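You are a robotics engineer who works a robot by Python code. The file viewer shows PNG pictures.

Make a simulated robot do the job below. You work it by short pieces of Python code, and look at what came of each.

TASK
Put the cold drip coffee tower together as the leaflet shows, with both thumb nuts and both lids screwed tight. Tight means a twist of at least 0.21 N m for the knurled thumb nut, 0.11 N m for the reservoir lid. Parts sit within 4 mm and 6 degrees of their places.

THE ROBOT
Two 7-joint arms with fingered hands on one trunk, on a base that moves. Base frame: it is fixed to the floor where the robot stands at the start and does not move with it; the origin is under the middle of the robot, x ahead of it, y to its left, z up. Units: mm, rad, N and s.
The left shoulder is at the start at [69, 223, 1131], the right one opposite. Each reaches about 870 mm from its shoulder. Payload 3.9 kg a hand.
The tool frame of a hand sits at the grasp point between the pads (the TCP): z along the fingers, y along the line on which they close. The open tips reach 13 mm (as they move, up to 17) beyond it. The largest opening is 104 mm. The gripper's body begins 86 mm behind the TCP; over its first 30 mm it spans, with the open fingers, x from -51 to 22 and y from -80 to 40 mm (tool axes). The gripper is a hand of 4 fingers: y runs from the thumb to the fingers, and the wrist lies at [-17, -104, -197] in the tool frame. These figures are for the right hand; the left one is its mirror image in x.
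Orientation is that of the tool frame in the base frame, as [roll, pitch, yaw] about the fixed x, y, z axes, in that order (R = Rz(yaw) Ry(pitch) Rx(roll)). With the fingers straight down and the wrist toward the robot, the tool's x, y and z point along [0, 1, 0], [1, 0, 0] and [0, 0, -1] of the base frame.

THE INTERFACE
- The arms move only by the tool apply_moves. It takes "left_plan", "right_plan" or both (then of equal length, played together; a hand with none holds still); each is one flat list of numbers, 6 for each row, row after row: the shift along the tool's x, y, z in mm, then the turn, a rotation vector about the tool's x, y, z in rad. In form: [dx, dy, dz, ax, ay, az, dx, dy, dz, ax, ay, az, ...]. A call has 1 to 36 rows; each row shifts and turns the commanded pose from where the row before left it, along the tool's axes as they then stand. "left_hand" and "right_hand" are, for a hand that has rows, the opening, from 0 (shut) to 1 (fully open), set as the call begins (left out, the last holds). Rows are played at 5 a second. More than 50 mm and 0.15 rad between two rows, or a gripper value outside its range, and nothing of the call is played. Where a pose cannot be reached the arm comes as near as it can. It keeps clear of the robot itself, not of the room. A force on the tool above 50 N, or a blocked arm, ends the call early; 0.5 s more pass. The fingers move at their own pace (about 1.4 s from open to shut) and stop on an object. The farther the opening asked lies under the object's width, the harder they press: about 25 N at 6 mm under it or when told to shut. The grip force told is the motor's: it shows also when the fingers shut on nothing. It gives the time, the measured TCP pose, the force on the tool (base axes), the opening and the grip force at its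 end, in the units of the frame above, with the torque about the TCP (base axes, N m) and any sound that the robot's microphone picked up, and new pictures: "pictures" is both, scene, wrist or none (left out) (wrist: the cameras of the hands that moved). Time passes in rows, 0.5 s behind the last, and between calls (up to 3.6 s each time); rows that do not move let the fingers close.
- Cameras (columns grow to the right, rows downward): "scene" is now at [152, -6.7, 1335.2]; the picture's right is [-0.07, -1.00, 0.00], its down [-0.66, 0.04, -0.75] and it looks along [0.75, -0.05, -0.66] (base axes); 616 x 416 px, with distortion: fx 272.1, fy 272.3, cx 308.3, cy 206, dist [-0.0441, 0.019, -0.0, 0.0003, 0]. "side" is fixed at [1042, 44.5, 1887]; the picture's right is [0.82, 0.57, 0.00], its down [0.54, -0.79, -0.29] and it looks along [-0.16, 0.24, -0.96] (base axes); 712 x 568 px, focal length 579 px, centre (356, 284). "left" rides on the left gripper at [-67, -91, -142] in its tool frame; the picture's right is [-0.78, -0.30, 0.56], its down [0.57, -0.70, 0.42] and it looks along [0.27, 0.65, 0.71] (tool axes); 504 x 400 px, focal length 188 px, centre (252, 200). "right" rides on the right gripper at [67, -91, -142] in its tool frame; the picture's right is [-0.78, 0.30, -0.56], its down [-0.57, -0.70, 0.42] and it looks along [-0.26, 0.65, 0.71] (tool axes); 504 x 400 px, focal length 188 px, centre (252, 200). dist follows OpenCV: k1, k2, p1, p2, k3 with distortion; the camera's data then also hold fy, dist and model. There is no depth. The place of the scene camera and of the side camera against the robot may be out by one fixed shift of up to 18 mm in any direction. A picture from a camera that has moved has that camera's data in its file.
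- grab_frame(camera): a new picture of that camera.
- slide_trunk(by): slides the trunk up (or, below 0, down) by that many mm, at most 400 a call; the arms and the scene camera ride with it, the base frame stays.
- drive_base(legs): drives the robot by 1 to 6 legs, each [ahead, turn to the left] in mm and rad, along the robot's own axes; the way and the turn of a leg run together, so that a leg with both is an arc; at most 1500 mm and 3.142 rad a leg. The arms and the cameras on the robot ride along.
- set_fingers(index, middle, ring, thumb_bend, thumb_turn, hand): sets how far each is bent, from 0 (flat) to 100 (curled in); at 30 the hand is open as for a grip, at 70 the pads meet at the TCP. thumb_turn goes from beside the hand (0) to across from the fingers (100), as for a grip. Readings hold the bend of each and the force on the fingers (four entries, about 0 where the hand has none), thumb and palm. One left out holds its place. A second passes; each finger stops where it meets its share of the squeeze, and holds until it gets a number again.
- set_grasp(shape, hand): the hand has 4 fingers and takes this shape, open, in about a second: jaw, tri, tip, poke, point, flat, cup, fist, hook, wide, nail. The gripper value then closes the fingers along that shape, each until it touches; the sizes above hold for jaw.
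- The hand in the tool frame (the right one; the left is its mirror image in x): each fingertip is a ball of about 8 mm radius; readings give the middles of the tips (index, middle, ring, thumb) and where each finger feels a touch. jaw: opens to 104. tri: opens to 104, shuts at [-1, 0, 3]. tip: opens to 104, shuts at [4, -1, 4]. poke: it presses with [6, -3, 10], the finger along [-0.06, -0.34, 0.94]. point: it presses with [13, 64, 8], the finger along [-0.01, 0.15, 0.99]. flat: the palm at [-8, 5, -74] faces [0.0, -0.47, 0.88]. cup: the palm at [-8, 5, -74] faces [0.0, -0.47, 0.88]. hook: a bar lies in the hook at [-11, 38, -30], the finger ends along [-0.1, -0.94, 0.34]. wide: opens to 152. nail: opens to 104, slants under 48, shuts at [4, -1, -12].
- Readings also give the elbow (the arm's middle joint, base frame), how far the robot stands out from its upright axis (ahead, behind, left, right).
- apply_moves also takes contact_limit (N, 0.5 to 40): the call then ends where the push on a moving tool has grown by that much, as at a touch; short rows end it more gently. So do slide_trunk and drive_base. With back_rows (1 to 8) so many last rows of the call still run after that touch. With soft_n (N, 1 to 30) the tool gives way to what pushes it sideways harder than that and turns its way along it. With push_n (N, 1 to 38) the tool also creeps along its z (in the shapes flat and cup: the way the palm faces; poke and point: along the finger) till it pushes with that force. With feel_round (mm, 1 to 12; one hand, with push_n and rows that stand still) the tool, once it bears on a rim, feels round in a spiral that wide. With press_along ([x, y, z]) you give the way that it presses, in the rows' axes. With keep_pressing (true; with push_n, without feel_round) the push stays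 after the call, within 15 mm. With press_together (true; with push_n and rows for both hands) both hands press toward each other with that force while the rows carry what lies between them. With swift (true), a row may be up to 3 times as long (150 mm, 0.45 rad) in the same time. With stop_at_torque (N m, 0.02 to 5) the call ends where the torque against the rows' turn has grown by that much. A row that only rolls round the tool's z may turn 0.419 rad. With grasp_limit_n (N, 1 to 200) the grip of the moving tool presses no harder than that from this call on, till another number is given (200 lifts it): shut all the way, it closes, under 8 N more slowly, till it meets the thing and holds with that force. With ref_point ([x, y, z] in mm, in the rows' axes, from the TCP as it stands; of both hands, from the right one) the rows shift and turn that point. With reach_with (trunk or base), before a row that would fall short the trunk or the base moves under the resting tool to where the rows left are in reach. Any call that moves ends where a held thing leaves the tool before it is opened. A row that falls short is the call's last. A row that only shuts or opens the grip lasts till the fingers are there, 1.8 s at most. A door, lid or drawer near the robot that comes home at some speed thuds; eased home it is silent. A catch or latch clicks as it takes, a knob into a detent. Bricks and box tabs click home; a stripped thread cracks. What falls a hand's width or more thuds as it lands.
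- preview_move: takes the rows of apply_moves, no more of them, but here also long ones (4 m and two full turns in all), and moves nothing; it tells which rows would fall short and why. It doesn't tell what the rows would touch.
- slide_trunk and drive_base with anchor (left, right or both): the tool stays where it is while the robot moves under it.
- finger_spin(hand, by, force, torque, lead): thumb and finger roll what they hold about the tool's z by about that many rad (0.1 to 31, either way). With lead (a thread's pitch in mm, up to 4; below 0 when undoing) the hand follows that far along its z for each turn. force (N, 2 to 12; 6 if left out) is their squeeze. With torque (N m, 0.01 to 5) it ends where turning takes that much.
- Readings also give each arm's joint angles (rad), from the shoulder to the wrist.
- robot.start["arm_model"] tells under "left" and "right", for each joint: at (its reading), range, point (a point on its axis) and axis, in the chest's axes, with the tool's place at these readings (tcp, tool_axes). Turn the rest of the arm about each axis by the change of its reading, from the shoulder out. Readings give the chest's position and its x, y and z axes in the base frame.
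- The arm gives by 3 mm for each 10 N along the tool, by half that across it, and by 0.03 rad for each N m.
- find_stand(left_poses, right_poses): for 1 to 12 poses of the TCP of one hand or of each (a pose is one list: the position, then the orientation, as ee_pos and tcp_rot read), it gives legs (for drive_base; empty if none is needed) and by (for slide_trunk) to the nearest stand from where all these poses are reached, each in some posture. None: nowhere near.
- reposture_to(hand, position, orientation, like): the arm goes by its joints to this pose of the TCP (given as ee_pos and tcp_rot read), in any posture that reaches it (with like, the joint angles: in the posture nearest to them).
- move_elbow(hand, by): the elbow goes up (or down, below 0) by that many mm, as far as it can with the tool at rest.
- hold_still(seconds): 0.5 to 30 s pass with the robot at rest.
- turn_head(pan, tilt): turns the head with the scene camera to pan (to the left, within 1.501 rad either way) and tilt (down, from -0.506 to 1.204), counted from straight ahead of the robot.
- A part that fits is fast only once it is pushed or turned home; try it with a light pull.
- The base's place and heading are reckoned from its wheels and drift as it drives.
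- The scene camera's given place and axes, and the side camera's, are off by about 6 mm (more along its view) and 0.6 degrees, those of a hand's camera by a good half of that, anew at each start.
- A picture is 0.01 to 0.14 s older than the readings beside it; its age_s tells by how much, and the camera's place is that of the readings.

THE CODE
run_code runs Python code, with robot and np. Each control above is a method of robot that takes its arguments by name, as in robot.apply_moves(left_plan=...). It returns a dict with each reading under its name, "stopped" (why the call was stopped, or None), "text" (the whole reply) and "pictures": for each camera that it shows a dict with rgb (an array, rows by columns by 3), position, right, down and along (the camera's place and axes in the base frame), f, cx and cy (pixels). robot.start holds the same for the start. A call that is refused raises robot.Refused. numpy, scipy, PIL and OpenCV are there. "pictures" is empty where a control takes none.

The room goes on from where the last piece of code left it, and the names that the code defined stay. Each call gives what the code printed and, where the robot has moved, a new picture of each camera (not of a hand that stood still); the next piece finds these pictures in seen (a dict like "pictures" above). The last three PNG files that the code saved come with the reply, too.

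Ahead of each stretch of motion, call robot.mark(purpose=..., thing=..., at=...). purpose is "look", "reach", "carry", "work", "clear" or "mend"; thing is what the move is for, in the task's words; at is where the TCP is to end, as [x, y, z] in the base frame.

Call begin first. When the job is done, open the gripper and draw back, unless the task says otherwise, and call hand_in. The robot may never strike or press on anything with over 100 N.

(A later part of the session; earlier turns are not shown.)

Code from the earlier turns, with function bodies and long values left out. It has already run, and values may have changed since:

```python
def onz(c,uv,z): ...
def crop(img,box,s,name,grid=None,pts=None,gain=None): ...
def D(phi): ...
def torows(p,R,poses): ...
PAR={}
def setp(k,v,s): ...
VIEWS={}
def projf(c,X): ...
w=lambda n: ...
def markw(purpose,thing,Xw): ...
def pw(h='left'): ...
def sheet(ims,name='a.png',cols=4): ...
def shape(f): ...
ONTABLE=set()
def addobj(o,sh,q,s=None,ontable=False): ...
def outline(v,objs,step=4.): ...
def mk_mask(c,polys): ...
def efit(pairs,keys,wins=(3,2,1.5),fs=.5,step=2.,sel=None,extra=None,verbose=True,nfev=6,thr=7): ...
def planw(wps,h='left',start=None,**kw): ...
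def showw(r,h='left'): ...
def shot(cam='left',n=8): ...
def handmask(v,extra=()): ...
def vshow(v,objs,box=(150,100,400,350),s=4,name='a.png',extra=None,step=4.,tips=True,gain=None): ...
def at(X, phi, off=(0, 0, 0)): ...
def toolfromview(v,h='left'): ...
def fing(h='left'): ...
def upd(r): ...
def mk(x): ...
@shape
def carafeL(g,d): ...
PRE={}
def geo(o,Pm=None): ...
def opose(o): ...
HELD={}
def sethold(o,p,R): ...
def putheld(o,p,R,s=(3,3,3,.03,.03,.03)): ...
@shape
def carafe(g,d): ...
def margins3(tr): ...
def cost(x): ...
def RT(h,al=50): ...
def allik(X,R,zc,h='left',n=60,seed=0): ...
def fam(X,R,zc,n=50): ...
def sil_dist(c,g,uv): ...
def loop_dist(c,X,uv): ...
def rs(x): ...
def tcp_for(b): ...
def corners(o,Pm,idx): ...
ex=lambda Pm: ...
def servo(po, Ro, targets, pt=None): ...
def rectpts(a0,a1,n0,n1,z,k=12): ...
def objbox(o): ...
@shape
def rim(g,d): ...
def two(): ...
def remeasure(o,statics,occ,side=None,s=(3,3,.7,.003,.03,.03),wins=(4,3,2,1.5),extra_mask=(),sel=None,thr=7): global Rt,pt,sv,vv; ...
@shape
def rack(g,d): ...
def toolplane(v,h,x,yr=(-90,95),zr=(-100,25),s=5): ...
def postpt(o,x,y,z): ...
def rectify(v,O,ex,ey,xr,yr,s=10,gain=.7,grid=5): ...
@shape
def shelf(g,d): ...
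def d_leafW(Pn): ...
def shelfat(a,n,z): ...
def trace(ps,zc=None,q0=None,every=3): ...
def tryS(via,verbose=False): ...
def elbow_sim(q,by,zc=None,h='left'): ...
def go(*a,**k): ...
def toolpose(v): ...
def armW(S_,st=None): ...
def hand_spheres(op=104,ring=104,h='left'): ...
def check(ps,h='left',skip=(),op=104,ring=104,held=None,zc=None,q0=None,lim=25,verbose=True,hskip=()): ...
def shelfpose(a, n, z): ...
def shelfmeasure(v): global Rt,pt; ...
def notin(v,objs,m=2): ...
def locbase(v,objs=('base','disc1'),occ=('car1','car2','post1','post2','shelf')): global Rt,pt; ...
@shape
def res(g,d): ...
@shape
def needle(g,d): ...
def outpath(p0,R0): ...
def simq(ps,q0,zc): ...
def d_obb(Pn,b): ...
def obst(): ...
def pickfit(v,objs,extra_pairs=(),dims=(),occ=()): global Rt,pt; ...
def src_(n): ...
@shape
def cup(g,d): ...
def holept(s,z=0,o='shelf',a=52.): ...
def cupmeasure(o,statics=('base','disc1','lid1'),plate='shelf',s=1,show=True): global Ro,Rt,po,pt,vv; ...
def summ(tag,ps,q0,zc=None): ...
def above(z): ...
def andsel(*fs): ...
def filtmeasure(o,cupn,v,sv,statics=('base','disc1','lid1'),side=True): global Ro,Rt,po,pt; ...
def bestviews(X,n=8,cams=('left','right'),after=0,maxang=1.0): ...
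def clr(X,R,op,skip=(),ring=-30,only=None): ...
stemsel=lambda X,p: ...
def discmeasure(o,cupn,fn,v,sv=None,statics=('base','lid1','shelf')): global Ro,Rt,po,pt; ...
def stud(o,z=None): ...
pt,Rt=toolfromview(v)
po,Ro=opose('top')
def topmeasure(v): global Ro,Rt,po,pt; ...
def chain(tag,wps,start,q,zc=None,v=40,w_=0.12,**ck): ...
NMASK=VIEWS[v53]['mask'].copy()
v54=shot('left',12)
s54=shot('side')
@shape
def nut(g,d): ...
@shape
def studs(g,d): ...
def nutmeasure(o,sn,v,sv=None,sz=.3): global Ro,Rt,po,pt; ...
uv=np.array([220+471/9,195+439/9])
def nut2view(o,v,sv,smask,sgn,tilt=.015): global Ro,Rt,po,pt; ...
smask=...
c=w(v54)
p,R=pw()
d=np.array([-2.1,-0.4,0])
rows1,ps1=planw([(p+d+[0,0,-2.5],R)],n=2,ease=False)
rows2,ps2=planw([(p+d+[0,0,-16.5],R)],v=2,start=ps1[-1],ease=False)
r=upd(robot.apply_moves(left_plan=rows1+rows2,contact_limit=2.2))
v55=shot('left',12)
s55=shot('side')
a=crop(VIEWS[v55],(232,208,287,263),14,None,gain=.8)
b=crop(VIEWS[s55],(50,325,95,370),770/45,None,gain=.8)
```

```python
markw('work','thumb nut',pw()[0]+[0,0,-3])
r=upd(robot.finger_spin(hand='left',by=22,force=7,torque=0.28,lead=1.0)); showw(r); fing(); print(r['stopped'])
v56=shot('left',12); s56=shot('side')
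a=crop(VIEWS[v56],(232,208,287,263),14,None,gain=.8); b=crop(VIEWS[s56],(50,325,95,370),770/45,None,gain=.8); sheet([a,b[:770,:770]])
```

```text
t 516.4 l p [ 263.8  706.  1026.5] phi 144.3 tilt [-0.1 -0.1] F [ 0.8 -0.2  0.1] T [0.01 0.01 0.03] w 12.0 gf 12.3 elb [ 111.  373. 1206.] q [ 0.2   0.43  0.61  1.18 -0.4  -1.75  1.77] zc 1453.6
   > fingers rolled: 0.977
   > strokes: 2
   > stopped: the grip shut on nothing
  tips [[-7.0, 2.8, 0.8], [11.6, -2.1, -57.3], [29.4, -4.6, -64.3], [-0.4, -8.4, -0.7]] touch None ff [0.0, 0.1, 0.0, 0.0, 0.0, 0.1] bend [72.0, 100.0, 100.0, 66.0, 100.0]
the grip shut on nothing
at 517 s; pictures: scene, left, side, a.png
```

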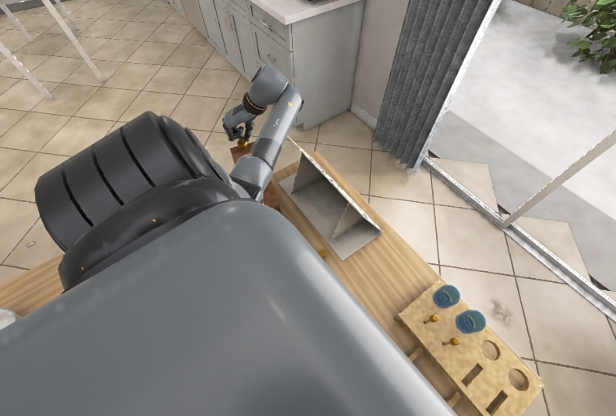

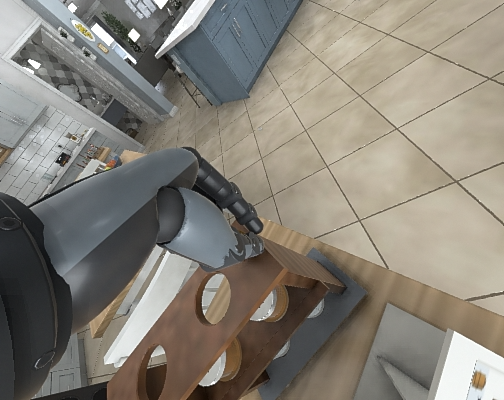

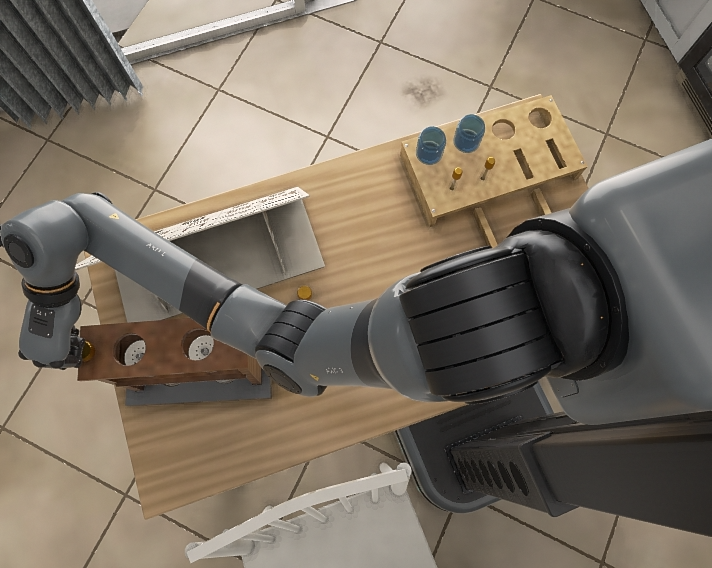

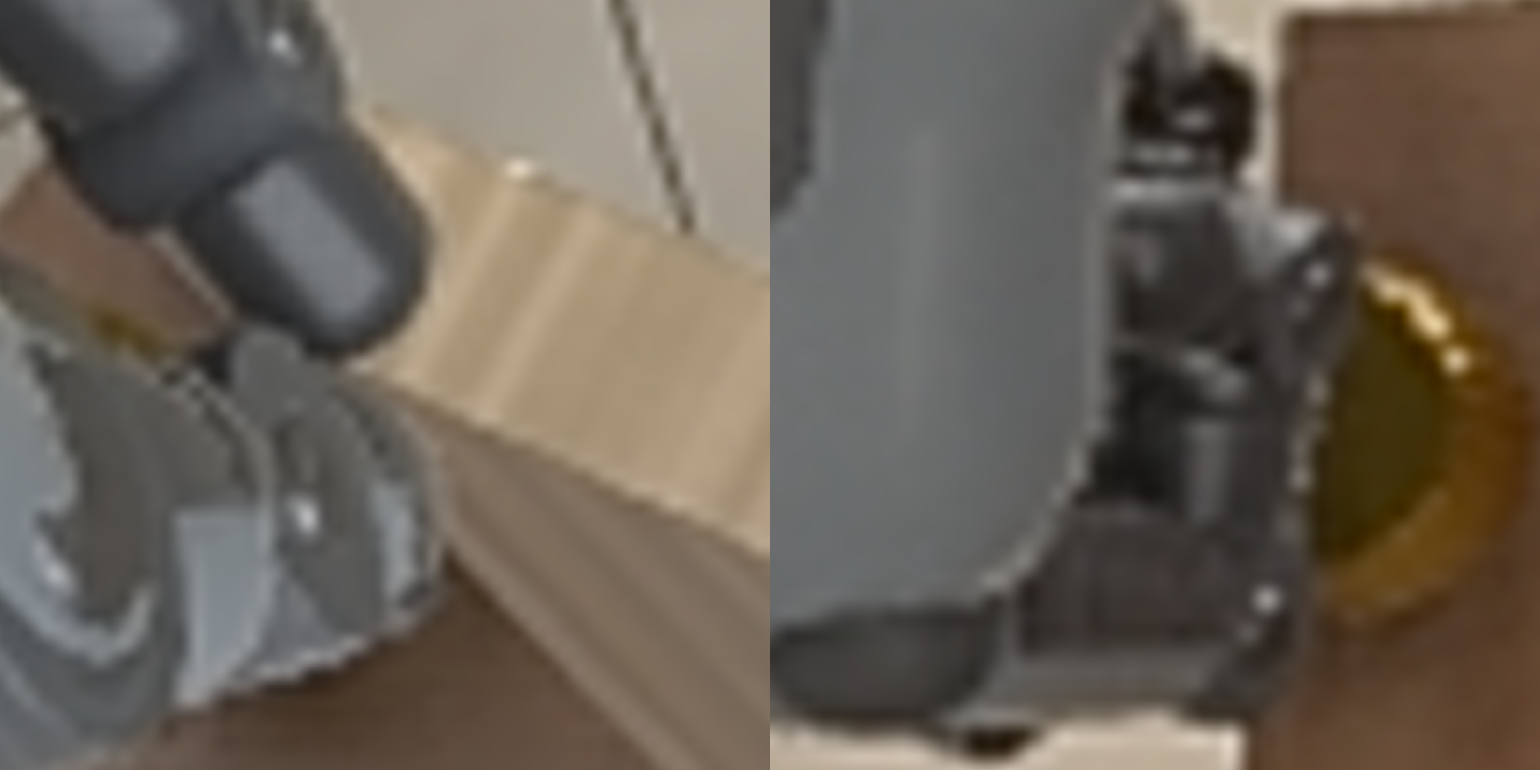

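```python
print(r['text'])
c56=shot('scene')
crop(VIEWS[s56],(20,280,300,420),5,'a.png',gain=.8,pts=projf(w(s56),np.vstack(outline(s56,['top','base','shelf','post1'],4))))
vshow(v56,['top','base','shelf','post1','post2'],box=(100,190,400,400),s=4,name='b.png',gain=.8,step=5)
crop(VIEWS[c56],(205,90,305,220),8,'c.png',gain=.8);
```

```text
t: 516.4
left_ee_pos: [676.9, -100.6, 1026.5]
left_tcp_rot: [3.141, -0.003, 0.381]
left_contact_force: [-0.6, 0.6, 0.1]
left_mean force: [-0.82, 0.52, -0.07]
left_ft_torque: [-0.01, 0.0, 0.03]
left_grip_width: 12.0
left_gripper_force: 12.3
left_shape: tip
left_bend: [72.0, 100.0, 100.0, 66.0, 100.0]
left_finger forces: [0.0, 0.1, 0.0, 0.0, 0.0, 0.1]
left_fingertips: [[-7.0, 2.8, 0.8], [11.6, -2.1, -57.3], [29.4, -4.6, -64.3], [-0.4, -8.4, -0.7]]
left_joint angles: [0.199, 0.426, 0.609, 1.18, -0.403, -1.747, 1.77]
left_elbow: [984.7, 98.3, 1206.1]
right_ee_pos: [1211.8, 950.8, 1259.2]
right_tcp_rot: [-3.142, 0.004, -2.346]
right_contact_force: [-0.3, 0.8, 1.1]
right_mean force: [-0.4, -0.05, -0.27]
right_ft_torque: [0.01, -0.02, -0.01]
right_grip_width: 103.7
right_gripper_force: 0.1
right_shape: jaw
right_bend: [30.0, 30.0, 30.0, 30.0, 98.0]
right_finger forces: [0.0, 0.1, 0.0, 0.0, 0.0, 0.0]
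right_fingertips: [[12.5, 58.7, 3.1], [-11.3, 60.0, 3.9], [-34.8, 59.8, -0.7], [0.8, -59.9, 1.0]]
right_joint angles: [0.066, 0.319, 0.735, 2.34, 0.475, -1.936, -0.106]
right_elbow: [1360.1, 672.2, 1187.8]
trunk travel left (down, up): [-906.0, 34.0]
robot x, y, heading: [1293.9, 330.5, 2.628]
stands out: [476.0, 244.0, 723.0, 560.0]
chest position: [1294.3, 331.8, 1453.6]
chest axes: [[-0.8694, 0.4941, -0.0005], [-0.4941, -0.8694, 0.0], [-0.0004, 0.0002, 1.0]]
head pan, tilt: [0.899, 1.0]
stops so far: 11
fingers rolled: 0.977
strokes: 2
stopped: the grip shut on nothing
at 517 s; pictures: a.png, b.png, c.png
```

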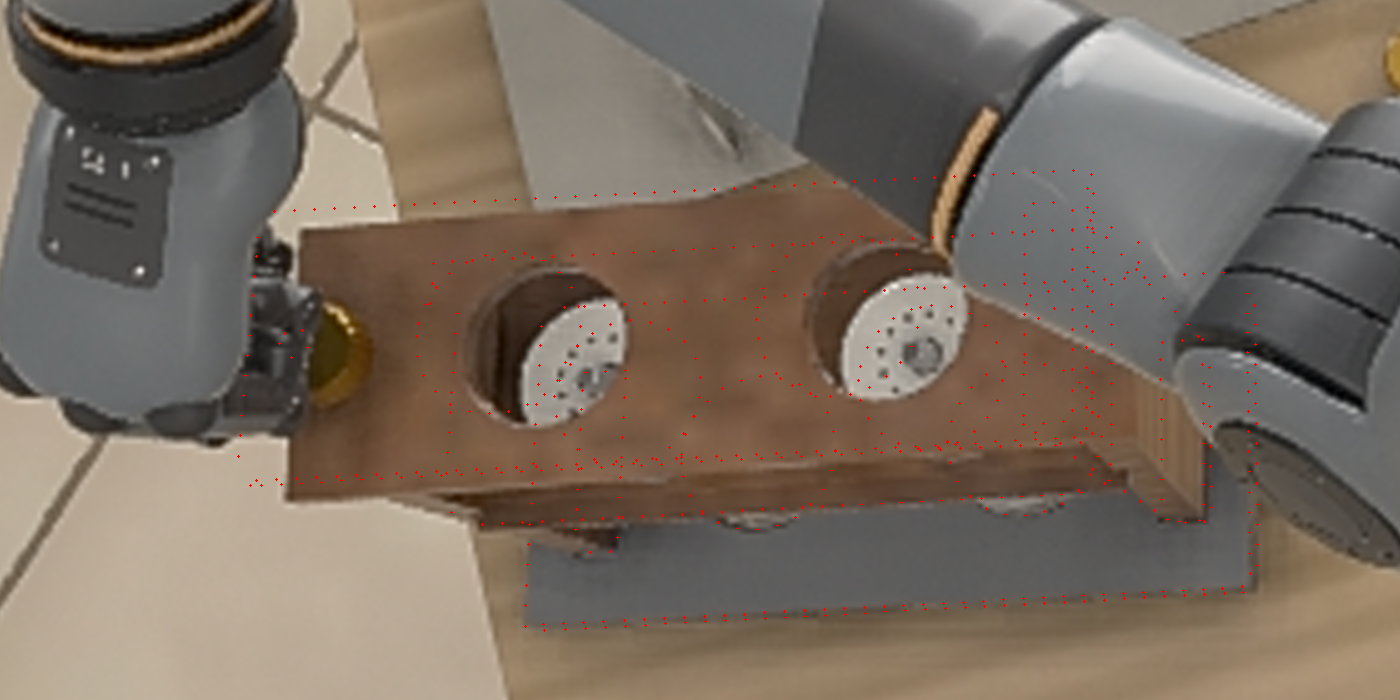

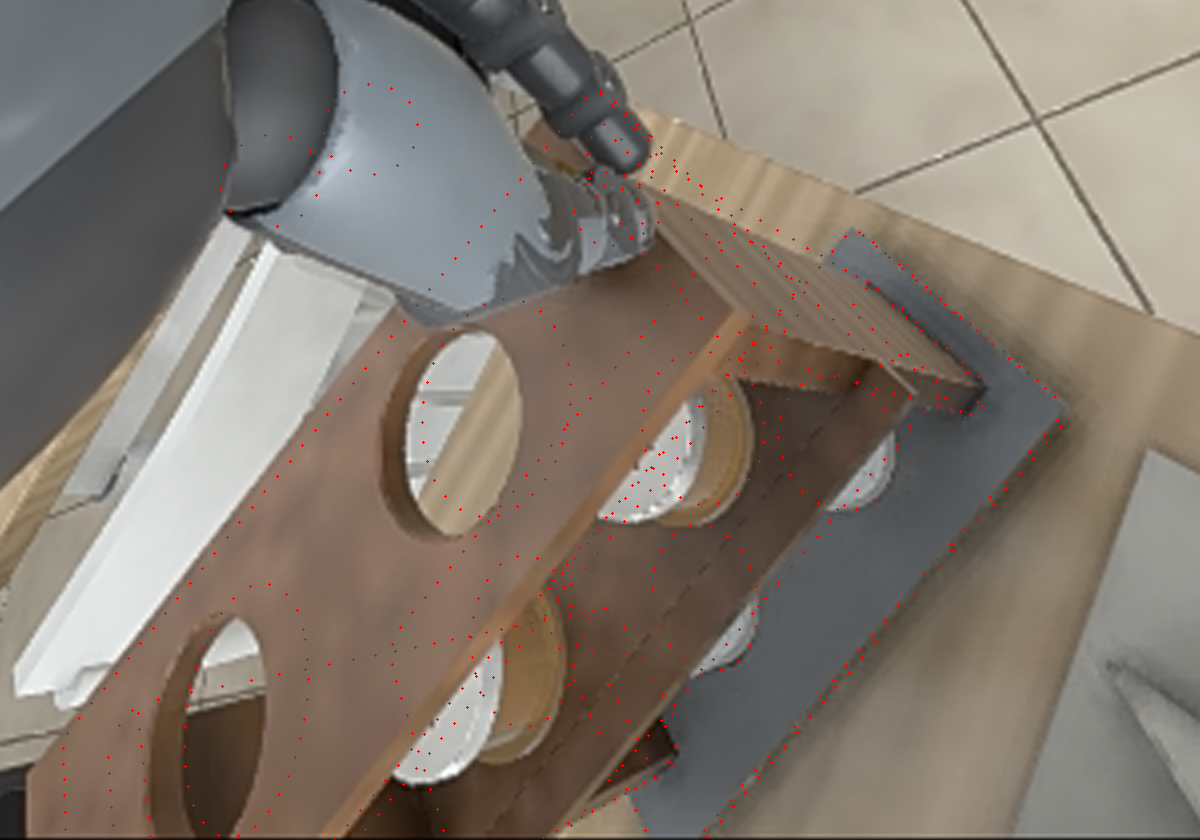

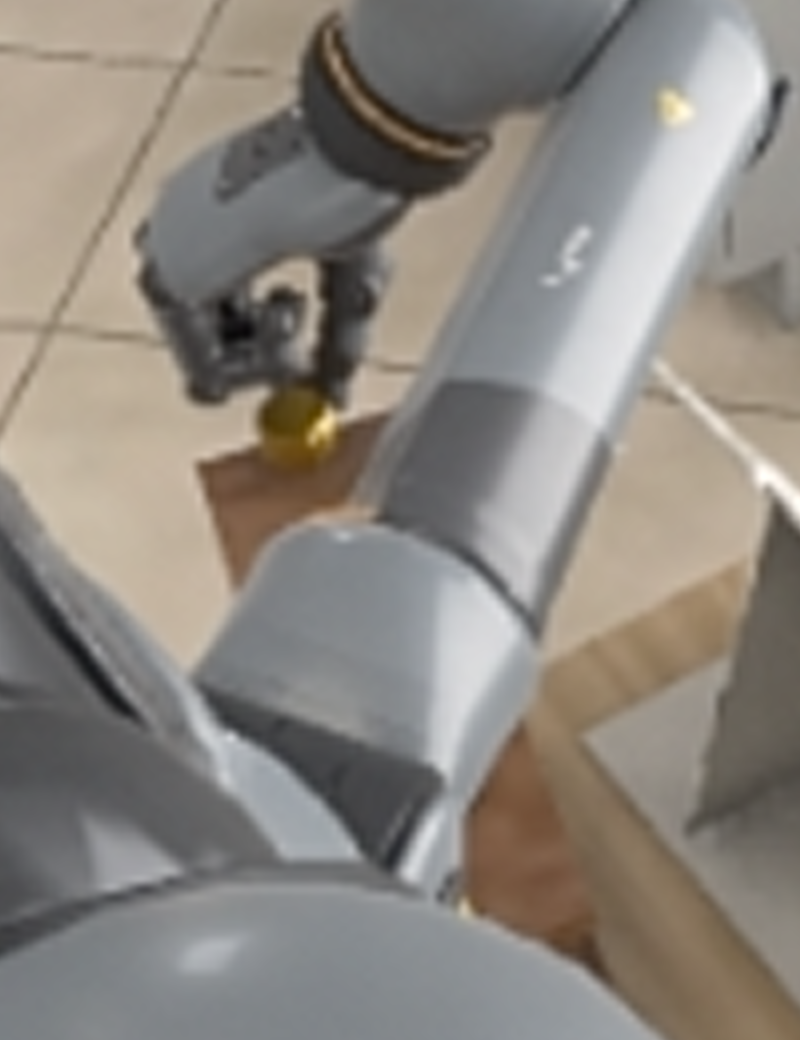

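```python
p,R=pw(); markw('mend','thumb nut',p+[10,14,32])
rows1,ps1=planw([(p+[10,14,0],R)],n=5,ease=False); rows2,ps2=planw([(p+[10,14,34],R)],n=4,start=ps1[-1])
print(robot.preview_move(left_plan=rows1+rows2)['text'].split('\n')[0])
r=upd(robot.apply_moves(left_plan=rows1+rows2)); showw(r); fing()
v57=shot('left',12); s57=shot('side'); handmask(v57)
crop(VIEWS[s57],(20,280,300,420),5,'a.png',gain=.8,pts=projf(w(s57),np.vstack(outline(s57,['top','base','shelf','post1'],4))))
vshow(v57,['top','base','shelf','post1','post2'],box=(100,190,400,400),s=4,name='b.png',gain=.8,step=5);
```

```text
every row is in reach
t 519.1 l p [ 272.7  719.5 1059.2] phi 144.3 tilt [-0.1 -0.1] F [ 0.1  0.2 -0.4] T [-0.   -0.01  0.  ] w 0.0 gf 8.0 elb [ 122.  388. 1221.] q [ 0.25  0.48  0.62  1.17 -0.4  -1.79  1.73] zc 1453.6
  tips [[-7.0, 2.8, 4.1], [11.6, -2.1, -57.3], [29.4, -4.6, -64.3], [0.5, -6.2, 1.5]] touch None ff [0.0, 0.0, 0.1, 0.0, 0.0, 0.0] bend [71.0, 100.0, 100.0, 70.0, 100.0]
at 519 s; pictures: scene, left, side, a.png, b.png
```

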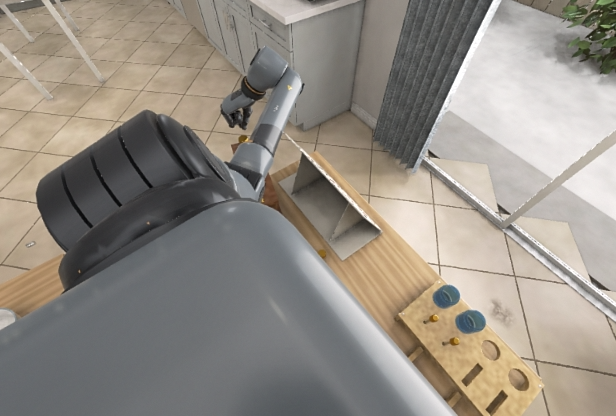

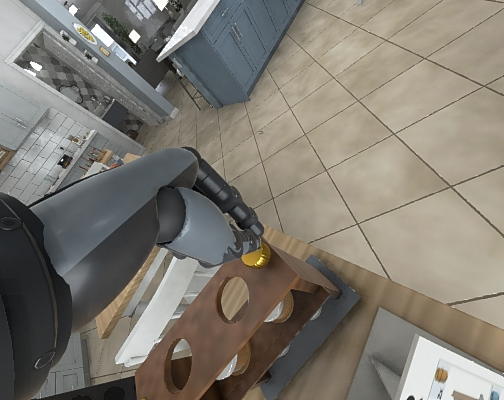

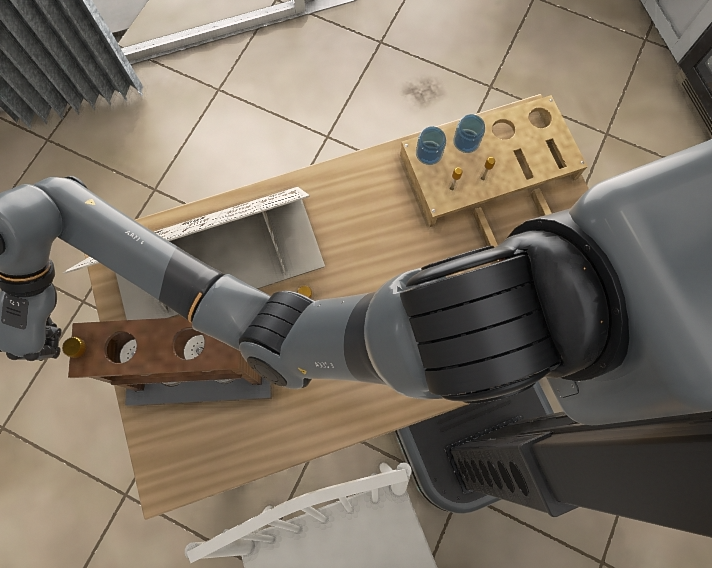

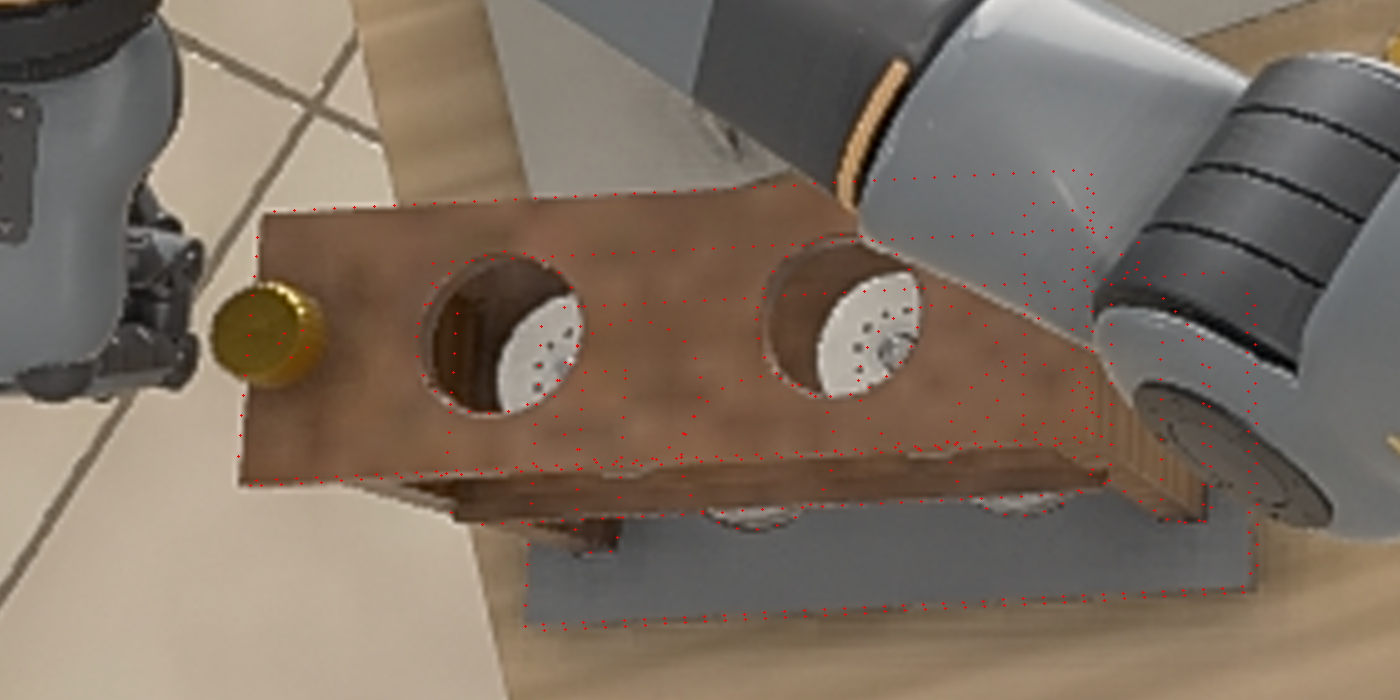

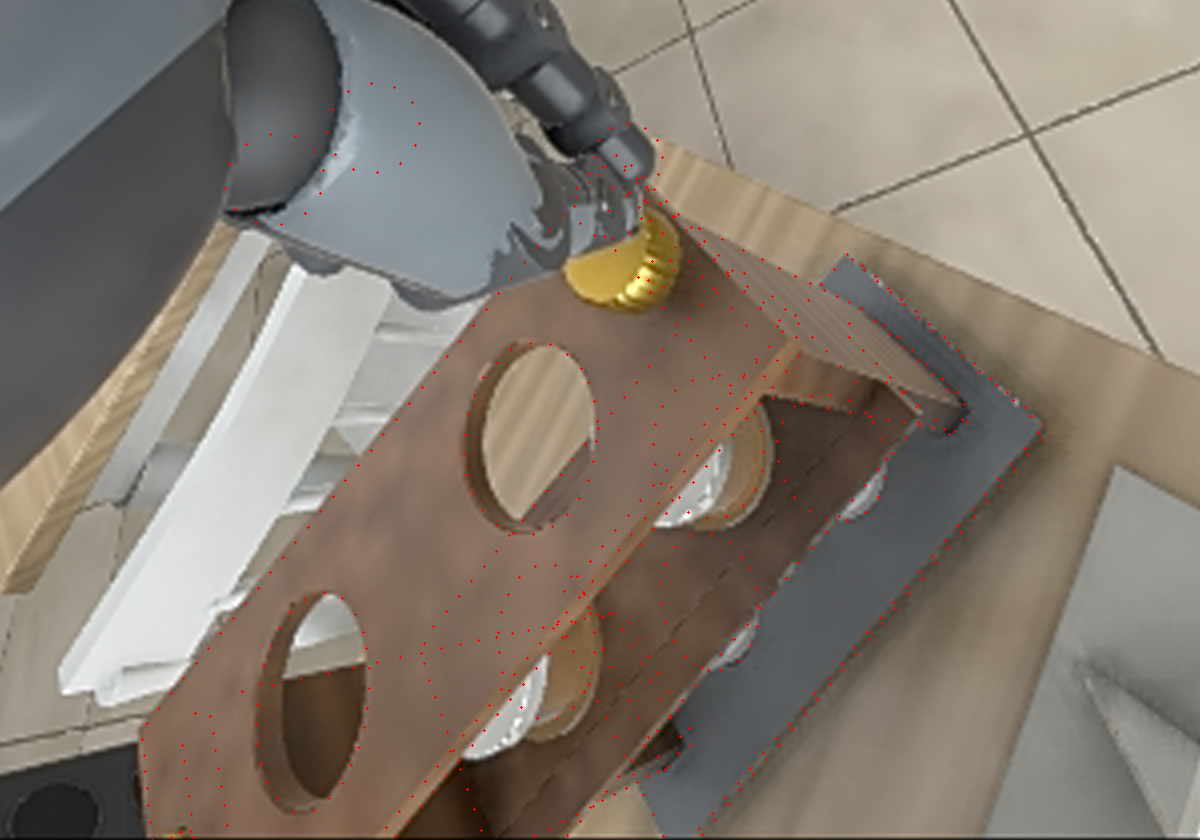

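```python
PRE.pop('nut2',None); setp('o_nut2',[261.9,701.9,1005.],[1.5,1.5,2]); ONTABLE.discard('nut2')
setp('o_top',[231.8,593.5,1002.5,1.294],[1.5,1.5,.1,.006])
print(efit([(s57,'top')],['o_top'],wins=(2,1.5,1.2),fs=.4,sel={'top':andsel(notin(s57,['nut2']),lambda X,p:p[:,0]<180)}))
setp('v_'+v57,np.zeros(6),[1.5,1.5,1.5,.003,.003,.003]); mk_mask(VIEWS[v57],[[(0,180),(30,200),(130,156),(180,142),(200,147),(240,185),(266,225),(262,252),(243,258),(222,270),(198,270),(160,256),(74,334),(46,400),(0,400)]])
print(efit([(v57,'top'),(v57,'base')],['v_'+v57],wins=(3,2,1.5),fs=.4,sel={'top':notin(v57,['nut2']),'base':notin(v57,['top','post2','shelf'])},verbose=False)); pt,Rt=toolfromview(v57); print('view-reading',pt-pw()[0])
print(efit([(v57,'nut2'),(s57,'nut2')],['o_nut2'],wins=(2.5,1.5,1.2),fs=.4,verbose=2))
a=vshow(v57,['nut2'],box=(230,230,285,285),s=12,name=None,gain=.8,step=2,tips=False); b=vshow(s57,['nut2'],box=(55,328,95,368),s=16.5,name=None,gain=.8,step=2,tips=False); sheet([a,b])
REF=np.array([0.9,0.4,0])
def arcposes(X,ph0,ph1,n,off=REF): return [(at(X,a,off),D(a)) for a in np.linspace(ph0,ph1,n+1)[1:]]
XF=np.r_[opose('nut2')[0][:2],1023.]
ps=[(at(XF,144,REF),D(144))]+arcposes(XF,144,-90,18); trace(ps,every=2); check(ps,op=45,ring=-30,skip=('nut2','sF','post2_stud'),lim=50)
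print(robot.preview_move(left_plan=torows(*pw(),ps))['text'])
```

```text
o_top [ 230.993  593.19  1002.516    1.295]
{('S178', 'top'): (246, 0.32)}
{('L177', 'top'): (399, 0.23), ('L177', 'base'): (215, 0.27)}
view-reading [-0.489 -1.392 -0.539]
  o_nut2 [ 261.422  702.815 1006.806] +- [0.13  0.108 0.226]
{('L177', 'nut2'): (27, 0.12), ('S178', 'nut2'): (36, 0.28)}
0 [ 262.  703. 1023.] 144 [ 0.19  0.41  0.61  1.19 -0.41 -1.74  1.77] [ 108.  370. 1205.] 
2 [ 262.  703. 1023.] 118 [ 0.01  0.37  0.55  1.43 -0.33 -1.54  1.43] [  53.  359. 1190.] 
4 [ 262.  702. 1023.] 92 [-0.17  0.38  0.52  1.59 -0.15 -1.31  1.09] [  -1.  359. 1191.] 
6 [ 262.  702. 1023.] 66 [-0.33  0.46  0.52  1.67  0.16 -1.09  0.69] [ -48.  373. 1208.] 
8 [ 262.  702. 1023.] 40 [-0.46  0.62  0.51  1.67  0.63 -0.9   0.22] [ -82.  406. 1244.] 
10 [ 261.  702. 1023.] 14 [-0.52  0.83  0.49  1.56  1.2  -0.85 -0.4 ] [ -87.  447. 1289.] 
12 [ 261.  702. 1023.] -12 [-0.41  0.95  0.48  1.32  1.59 -1.07 -1.04] [ -53.  474. 1307.] 
14 [ 261.  702. 1023.] -38 [-0.17  1.05  0.37  0.99  1.7  -1.39 -1.56] [   8.  493. 1318.] 
16 [ 260.  703. 1023.] -64 [ 0.27  1.1   0.11  0.5   1.58 -1.68 -2.1 ] [ 105.  496. 1340.] 
18 [ 261.  703. 1023.] -90 [ 0.34  1.13 -0.15  0.54  1.6  -1.84 -2.41] [ 120.  496. 1348.] FAIL
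rows 19 ikfail [17, 18] q [ 0.34  1.13 -0.15  0.54  1.6  -1.84 -2.41] min|q6| 0.85 elbow [ 120.  496. 1348.] near {('hand', 'top'): (9, 0), ('hand', 'post2'): (19, 15)}
left hand would fall short: row 18, 19 (row 18: the arm is stretched; short by 3.0 mm and 0.157 rad; the last pose is in reach with the trunk moved by -100.0 mm; with reach_with the robot looks for a place from which the rows are in reach)
left fingertips at the last pose, as now bent (base frame): [[688.0, -101.0, 1020.0], [670.0, -95.0, 1081.0], [653.0, -88.0, 1088.0], [677.0, -104.0, 1022.0]]
at 519 s; pictures: scene, side, a.png
```

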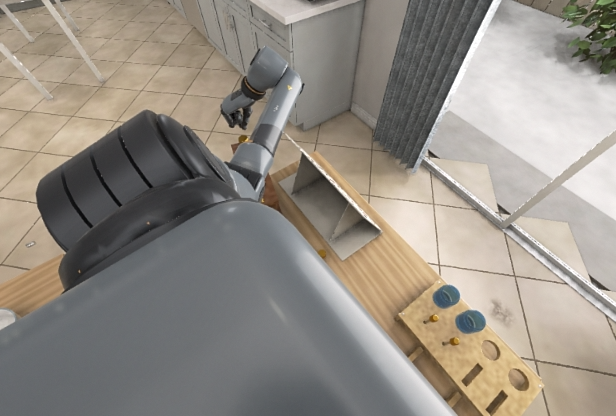

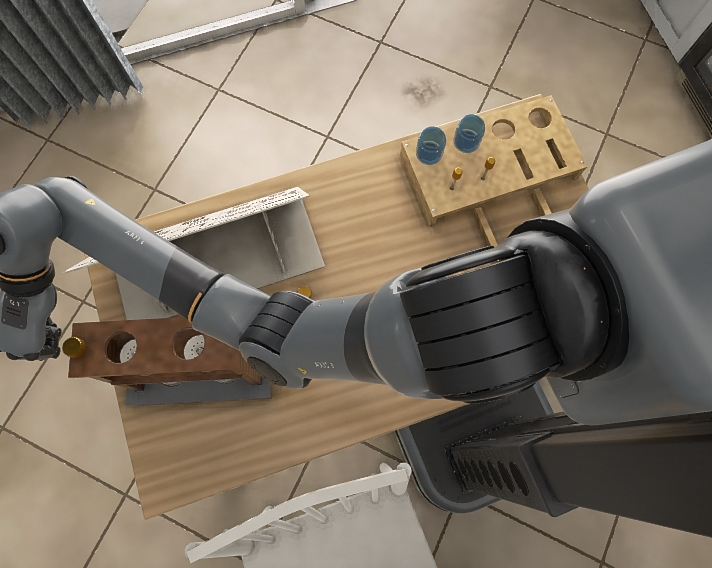

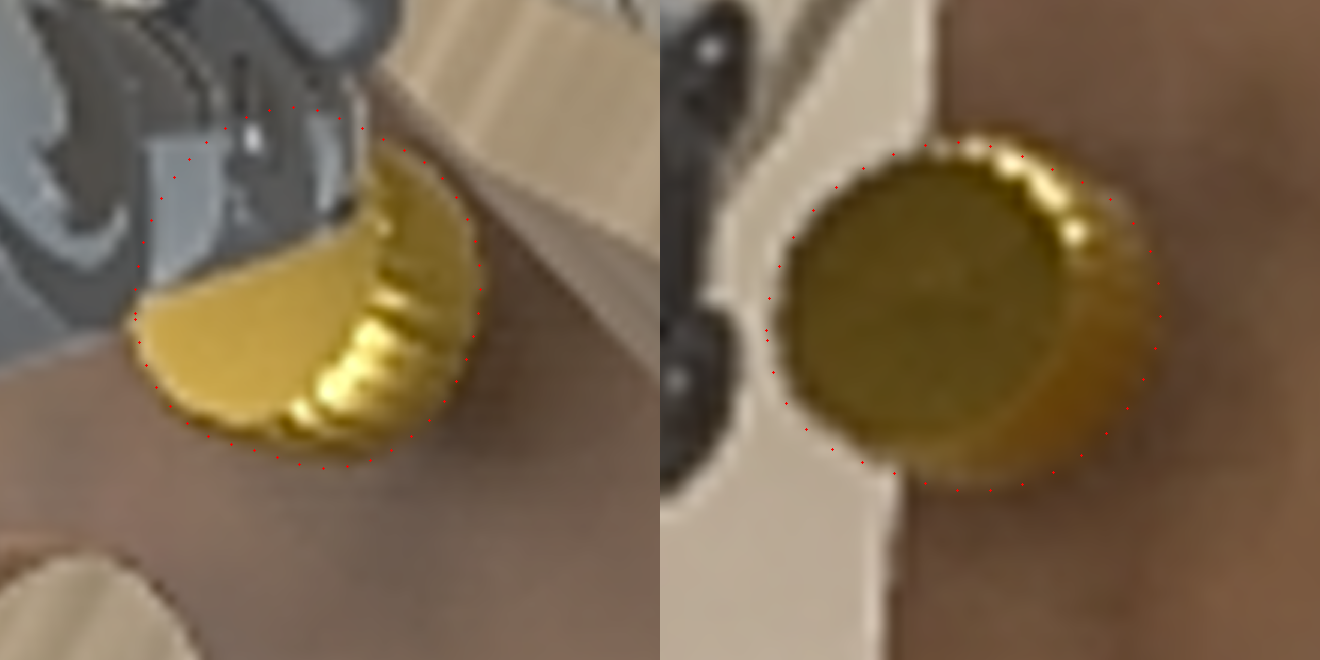

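```python
XF=np.array([261.8,703.6,1022.5]); markw('mend','thumb nut',XF)
r=upd(robot.set_grasp(shape='tri',hand='left'))
r=go([(XF+[0,0,22],144,6),(XF,144)],v=8,hand=0.42,chk=dict(op=60,ring=-30,skip=('nut2','sF','post2_stud'),lim=15)); fing()
def rollrows(ang,step=0.25):
    n=int(np.ceil(abs(ang)/step+0.9)); wt=np.ones(n)
    if n>=4: wt[0]=.55; wt[-1]=.45
    return [x for a in wt/wt.sum()*ang for x in(0.,0.,0.,0.,0.,float(round(a,5)))]
def grip(val,lim,dz=0.):
    r=upd(robot.apply_moves(left_plan=[0,0,dz,0,0,0]+[0.]*6,left_hand=float(val),grasp_limit_n=lim)); return r
def roll(deg,step=0.25,**kw):
    rows=rollrows(np.radians(deg),step); t=robot.preview_move(left_plan=rows)['text']
    if not t.startswith('every'): print(t.split('\n')[0]); raise RuntimeError('reach')
    r=upd(robot.apply_moves(left_plan=rows,**kw)); showw(r); return r
markw('work','thumb nut',XF)
r=grip(0.15,10); showw(r); fing()
```

```text
rows 8 ikfail [] q [ 0.19  0.41  0.61  1.19 -0.41 -1.74  1.77] min|q6| 1.74 elbow [ 108.  370. 1205.] near {('hand', 'top'): (9, 7)}
t 522.2 l p [ 263.   704.7 1023. ] phi 144.3 tilt [-0.1 -0.1] F [ 1.1 -0.2 -0.1] T [-0.    0.02  0.02] w 43.8 gf 0.1 elb [ 109.  370. 1206.] q [ 0.2   0.42  0.62  1.18 -0.41 -1.74  1.77] zc 1453.6
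  tips [[-9.1, 29.8, 3.6], [11.2, 29.9, 4.9], [30.2, -7.4, -53.6], [-0.6, -31.6, 3.3]] touch None ff [0.1, 0.0, 0.1, 0.0, 0.0, 0.0] bend [53.0, 53.0, 95.0, 54.0, 100.0]
t 523.8 l p [ 263.1  704.4 1022.8] phi 144.3 tilt [-0.1 -0.1] F [ 0.5 -0.8  0. ] T [-0.01 -0.02  0.03] w 24.7 gf 7.1 elb [ 111.  371. 1205.] q [ 0.2   0.41  0.62  1.18 -0.41 -1.74  1.77] zc 1453.6
  tips [[-8.4, 20.7, 4.2], [10.8, 20.4, 3.0], [30.2, -6.8, -62.7], [0.3, -20.1, 2.6]] touch [[-5.6, 15.1, 4.1], [7.4, 15.4, 3.5], None, [0.2, -12.6, 2.7]] ff [3.1, 2.5, 0.1, 0.0, 5.7, 0.0] bend [61.0, 61.0, 100.0, 61.0, 100.0]
at 524 s; pictures: scene, left, side
```

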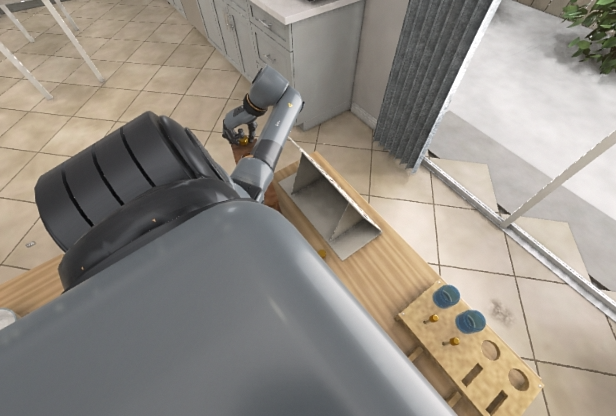

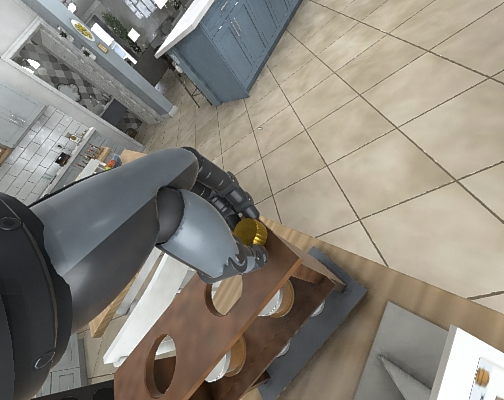

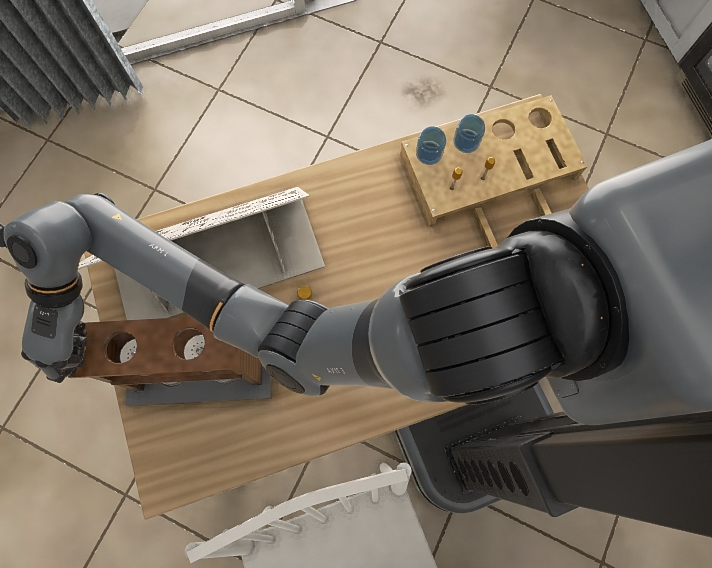

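```python
rows=[0,0,1.5,0,0,0]+rollrows(np.radians(186),0.24)
print(robot.preview_move(left_plan=rows)['text'].split('\n')[0])
r=upd(robot.apply_moves(left_plan=rows,stop_at_torque=0.1)); showw(r); fing()
v58=shot('left',12); s58=shot('side')
a=crop(VIEWS[v58],(222,198,297,273),10,None,gain=.8); b=crop(VIEWS[s58],(45,315,120,390),10,None,gain=.8,pts=projf(w(s58),np.vstack(outline(s58,['top','nut2'],3)))); sheet([a,b])
```

```text
every row is in reach
t 528.2 l p [ 262.6  703.8 1022.7] phi -41.6 tilt [0.3 0.2] F [-1.4  1.3  2.2] T [-0.02 -0.    0.02] w 24.7 gf 10.1 elb [  23.  493. 1313.] q [-0.1   1.04  0.38  0.92  1.65 -1.45 -1.64] zc 1453.3
  tips [[-8.4, 20.7, 4.2], [11.2, 18.8, 3.4], [29.8, -3.5, -63.8], [-0.1, -18.3, 3.4]] touch [[-6.1, 15.3, 3.3], [8.4, 14.3, 3.2], None, [0.3, -13.1, 3.8]] ff [5.2, 3.8, 0.0, 0.0, 9.3, 0.0] bend [61.0, 62.0, 100.0, 61.0, 100.0]
at 528 s; pictures: scene, left, side, a.png
```

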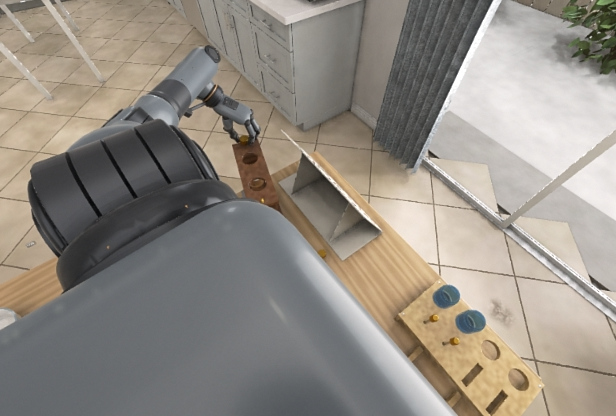

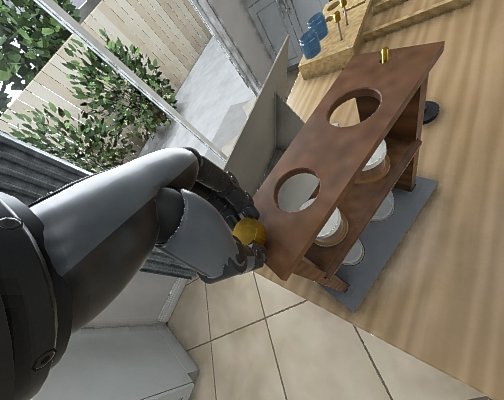

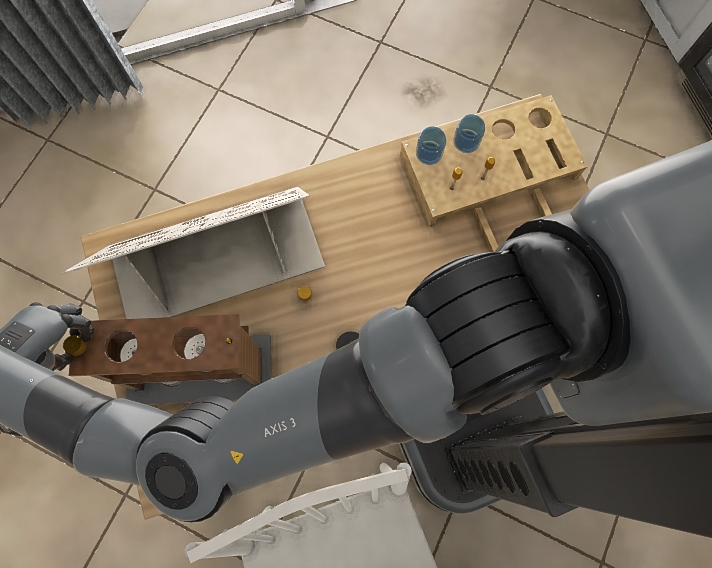

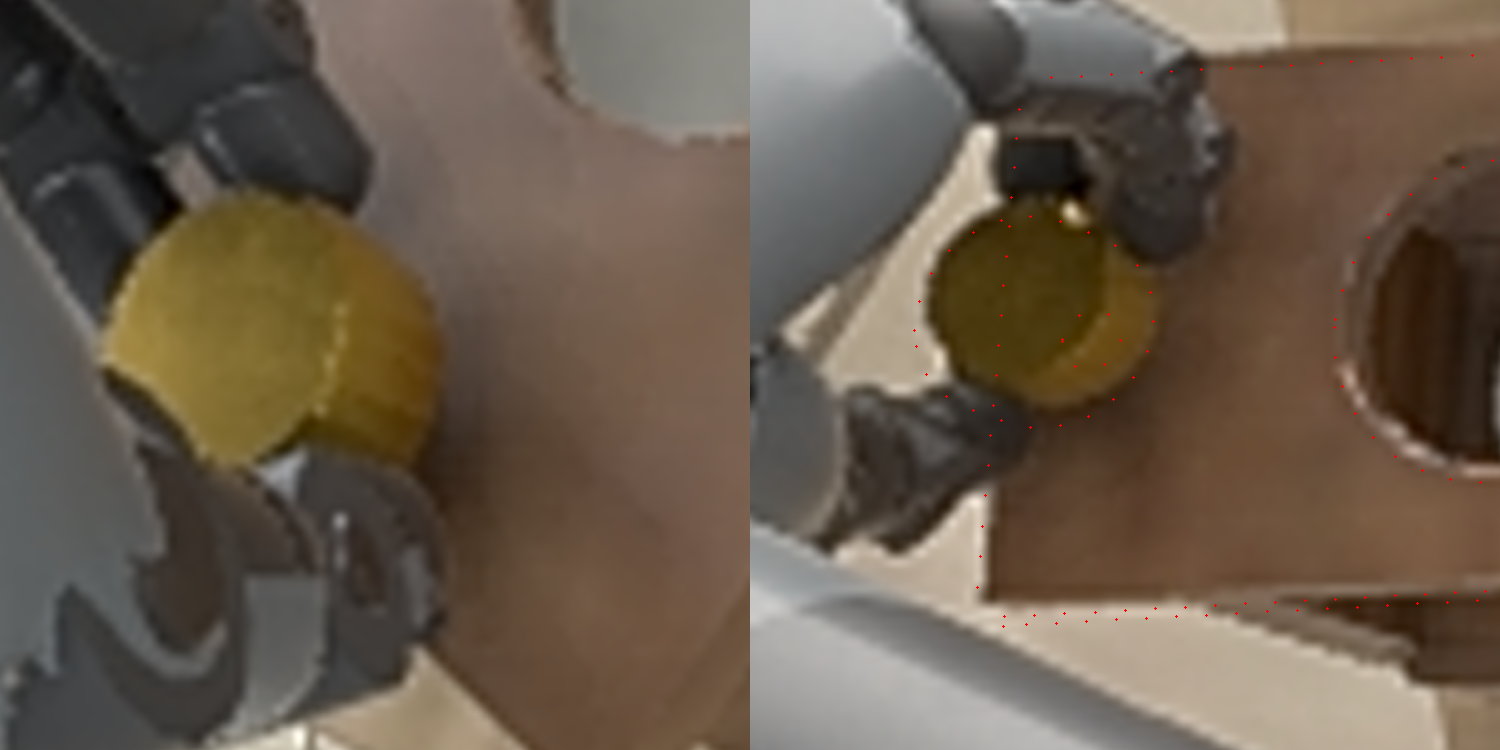

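```python
REF=[0.8,1.6,0.]
try:
    print(robot.preview_move(left_plan=rollrows(-np.radians(186),0.3),ref_point=REF)['text'].split('\n')[0])
except Exception as e: print('ERR',e)
p,R=pw(); d=R.T@np.array([-2.4,-0.2,0])
def back(deg,hand=0.40,d=(0,0,0),ref=None,step=0.3):
    rows=[0.]*6+[float(x) for x in d]+[0.,0.,0.]+rollrows(-np.radians(deg),step); kw={} if ref is None else dict(ref_point=list(ref))
    r=upd(robot.apply_moves(left_plan=rows,left_hand=float(hand),**kw)); showw(r); return r
def turn(deg,hand=0.15,lim=10,tq=0.1,dz=0.,ref=None,step=0.24,wait=2):
    rows=[0.]*6*wait+[0.,0.,float(dz),0.,0.,0.]+rollrows(np.radians(deg),step); kw={} if ref is None else dict(ref_point=list(ref))
    r=upd(robot.apply_moves(left_plan=rows,left_hand=float(hand),grasp_limit_n=lim,stop_at_torque=tq,**kw)); showw(r); fing(); return r
try:
    r=back(186,d=d,ref=REF)
except robot.Refused as e: print('REFUSED',e)
s59=shot('side'); v59=shot('left',12)
a=crop(VIEWS[v59],(222,198,297,273),10,None,gain=.8); b=crop(VIEWS[s59],(45,315,120,390),10,None,gain=.8,pts=projf(w(s59),np.vstack(outline(s59,['top','nut2'],3)))); sheet([a,b])
```

```text
every row is in reach
t 532.3 l p [ 263.5  703.  1021.7] phi 144.0 tilt [0.  0.3] F [-0.4  0.4  0.1] T [-0.01 -0.02 -0.01] w 42.3 gf 0.1 elb [ 103.  373. 1206.] q [ 0.17  0.43  0.57  1.2  -0.36 -1.75  1.8 ] zc 1452.4
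at 532 s; pictures: scene, left, side, a.png
```

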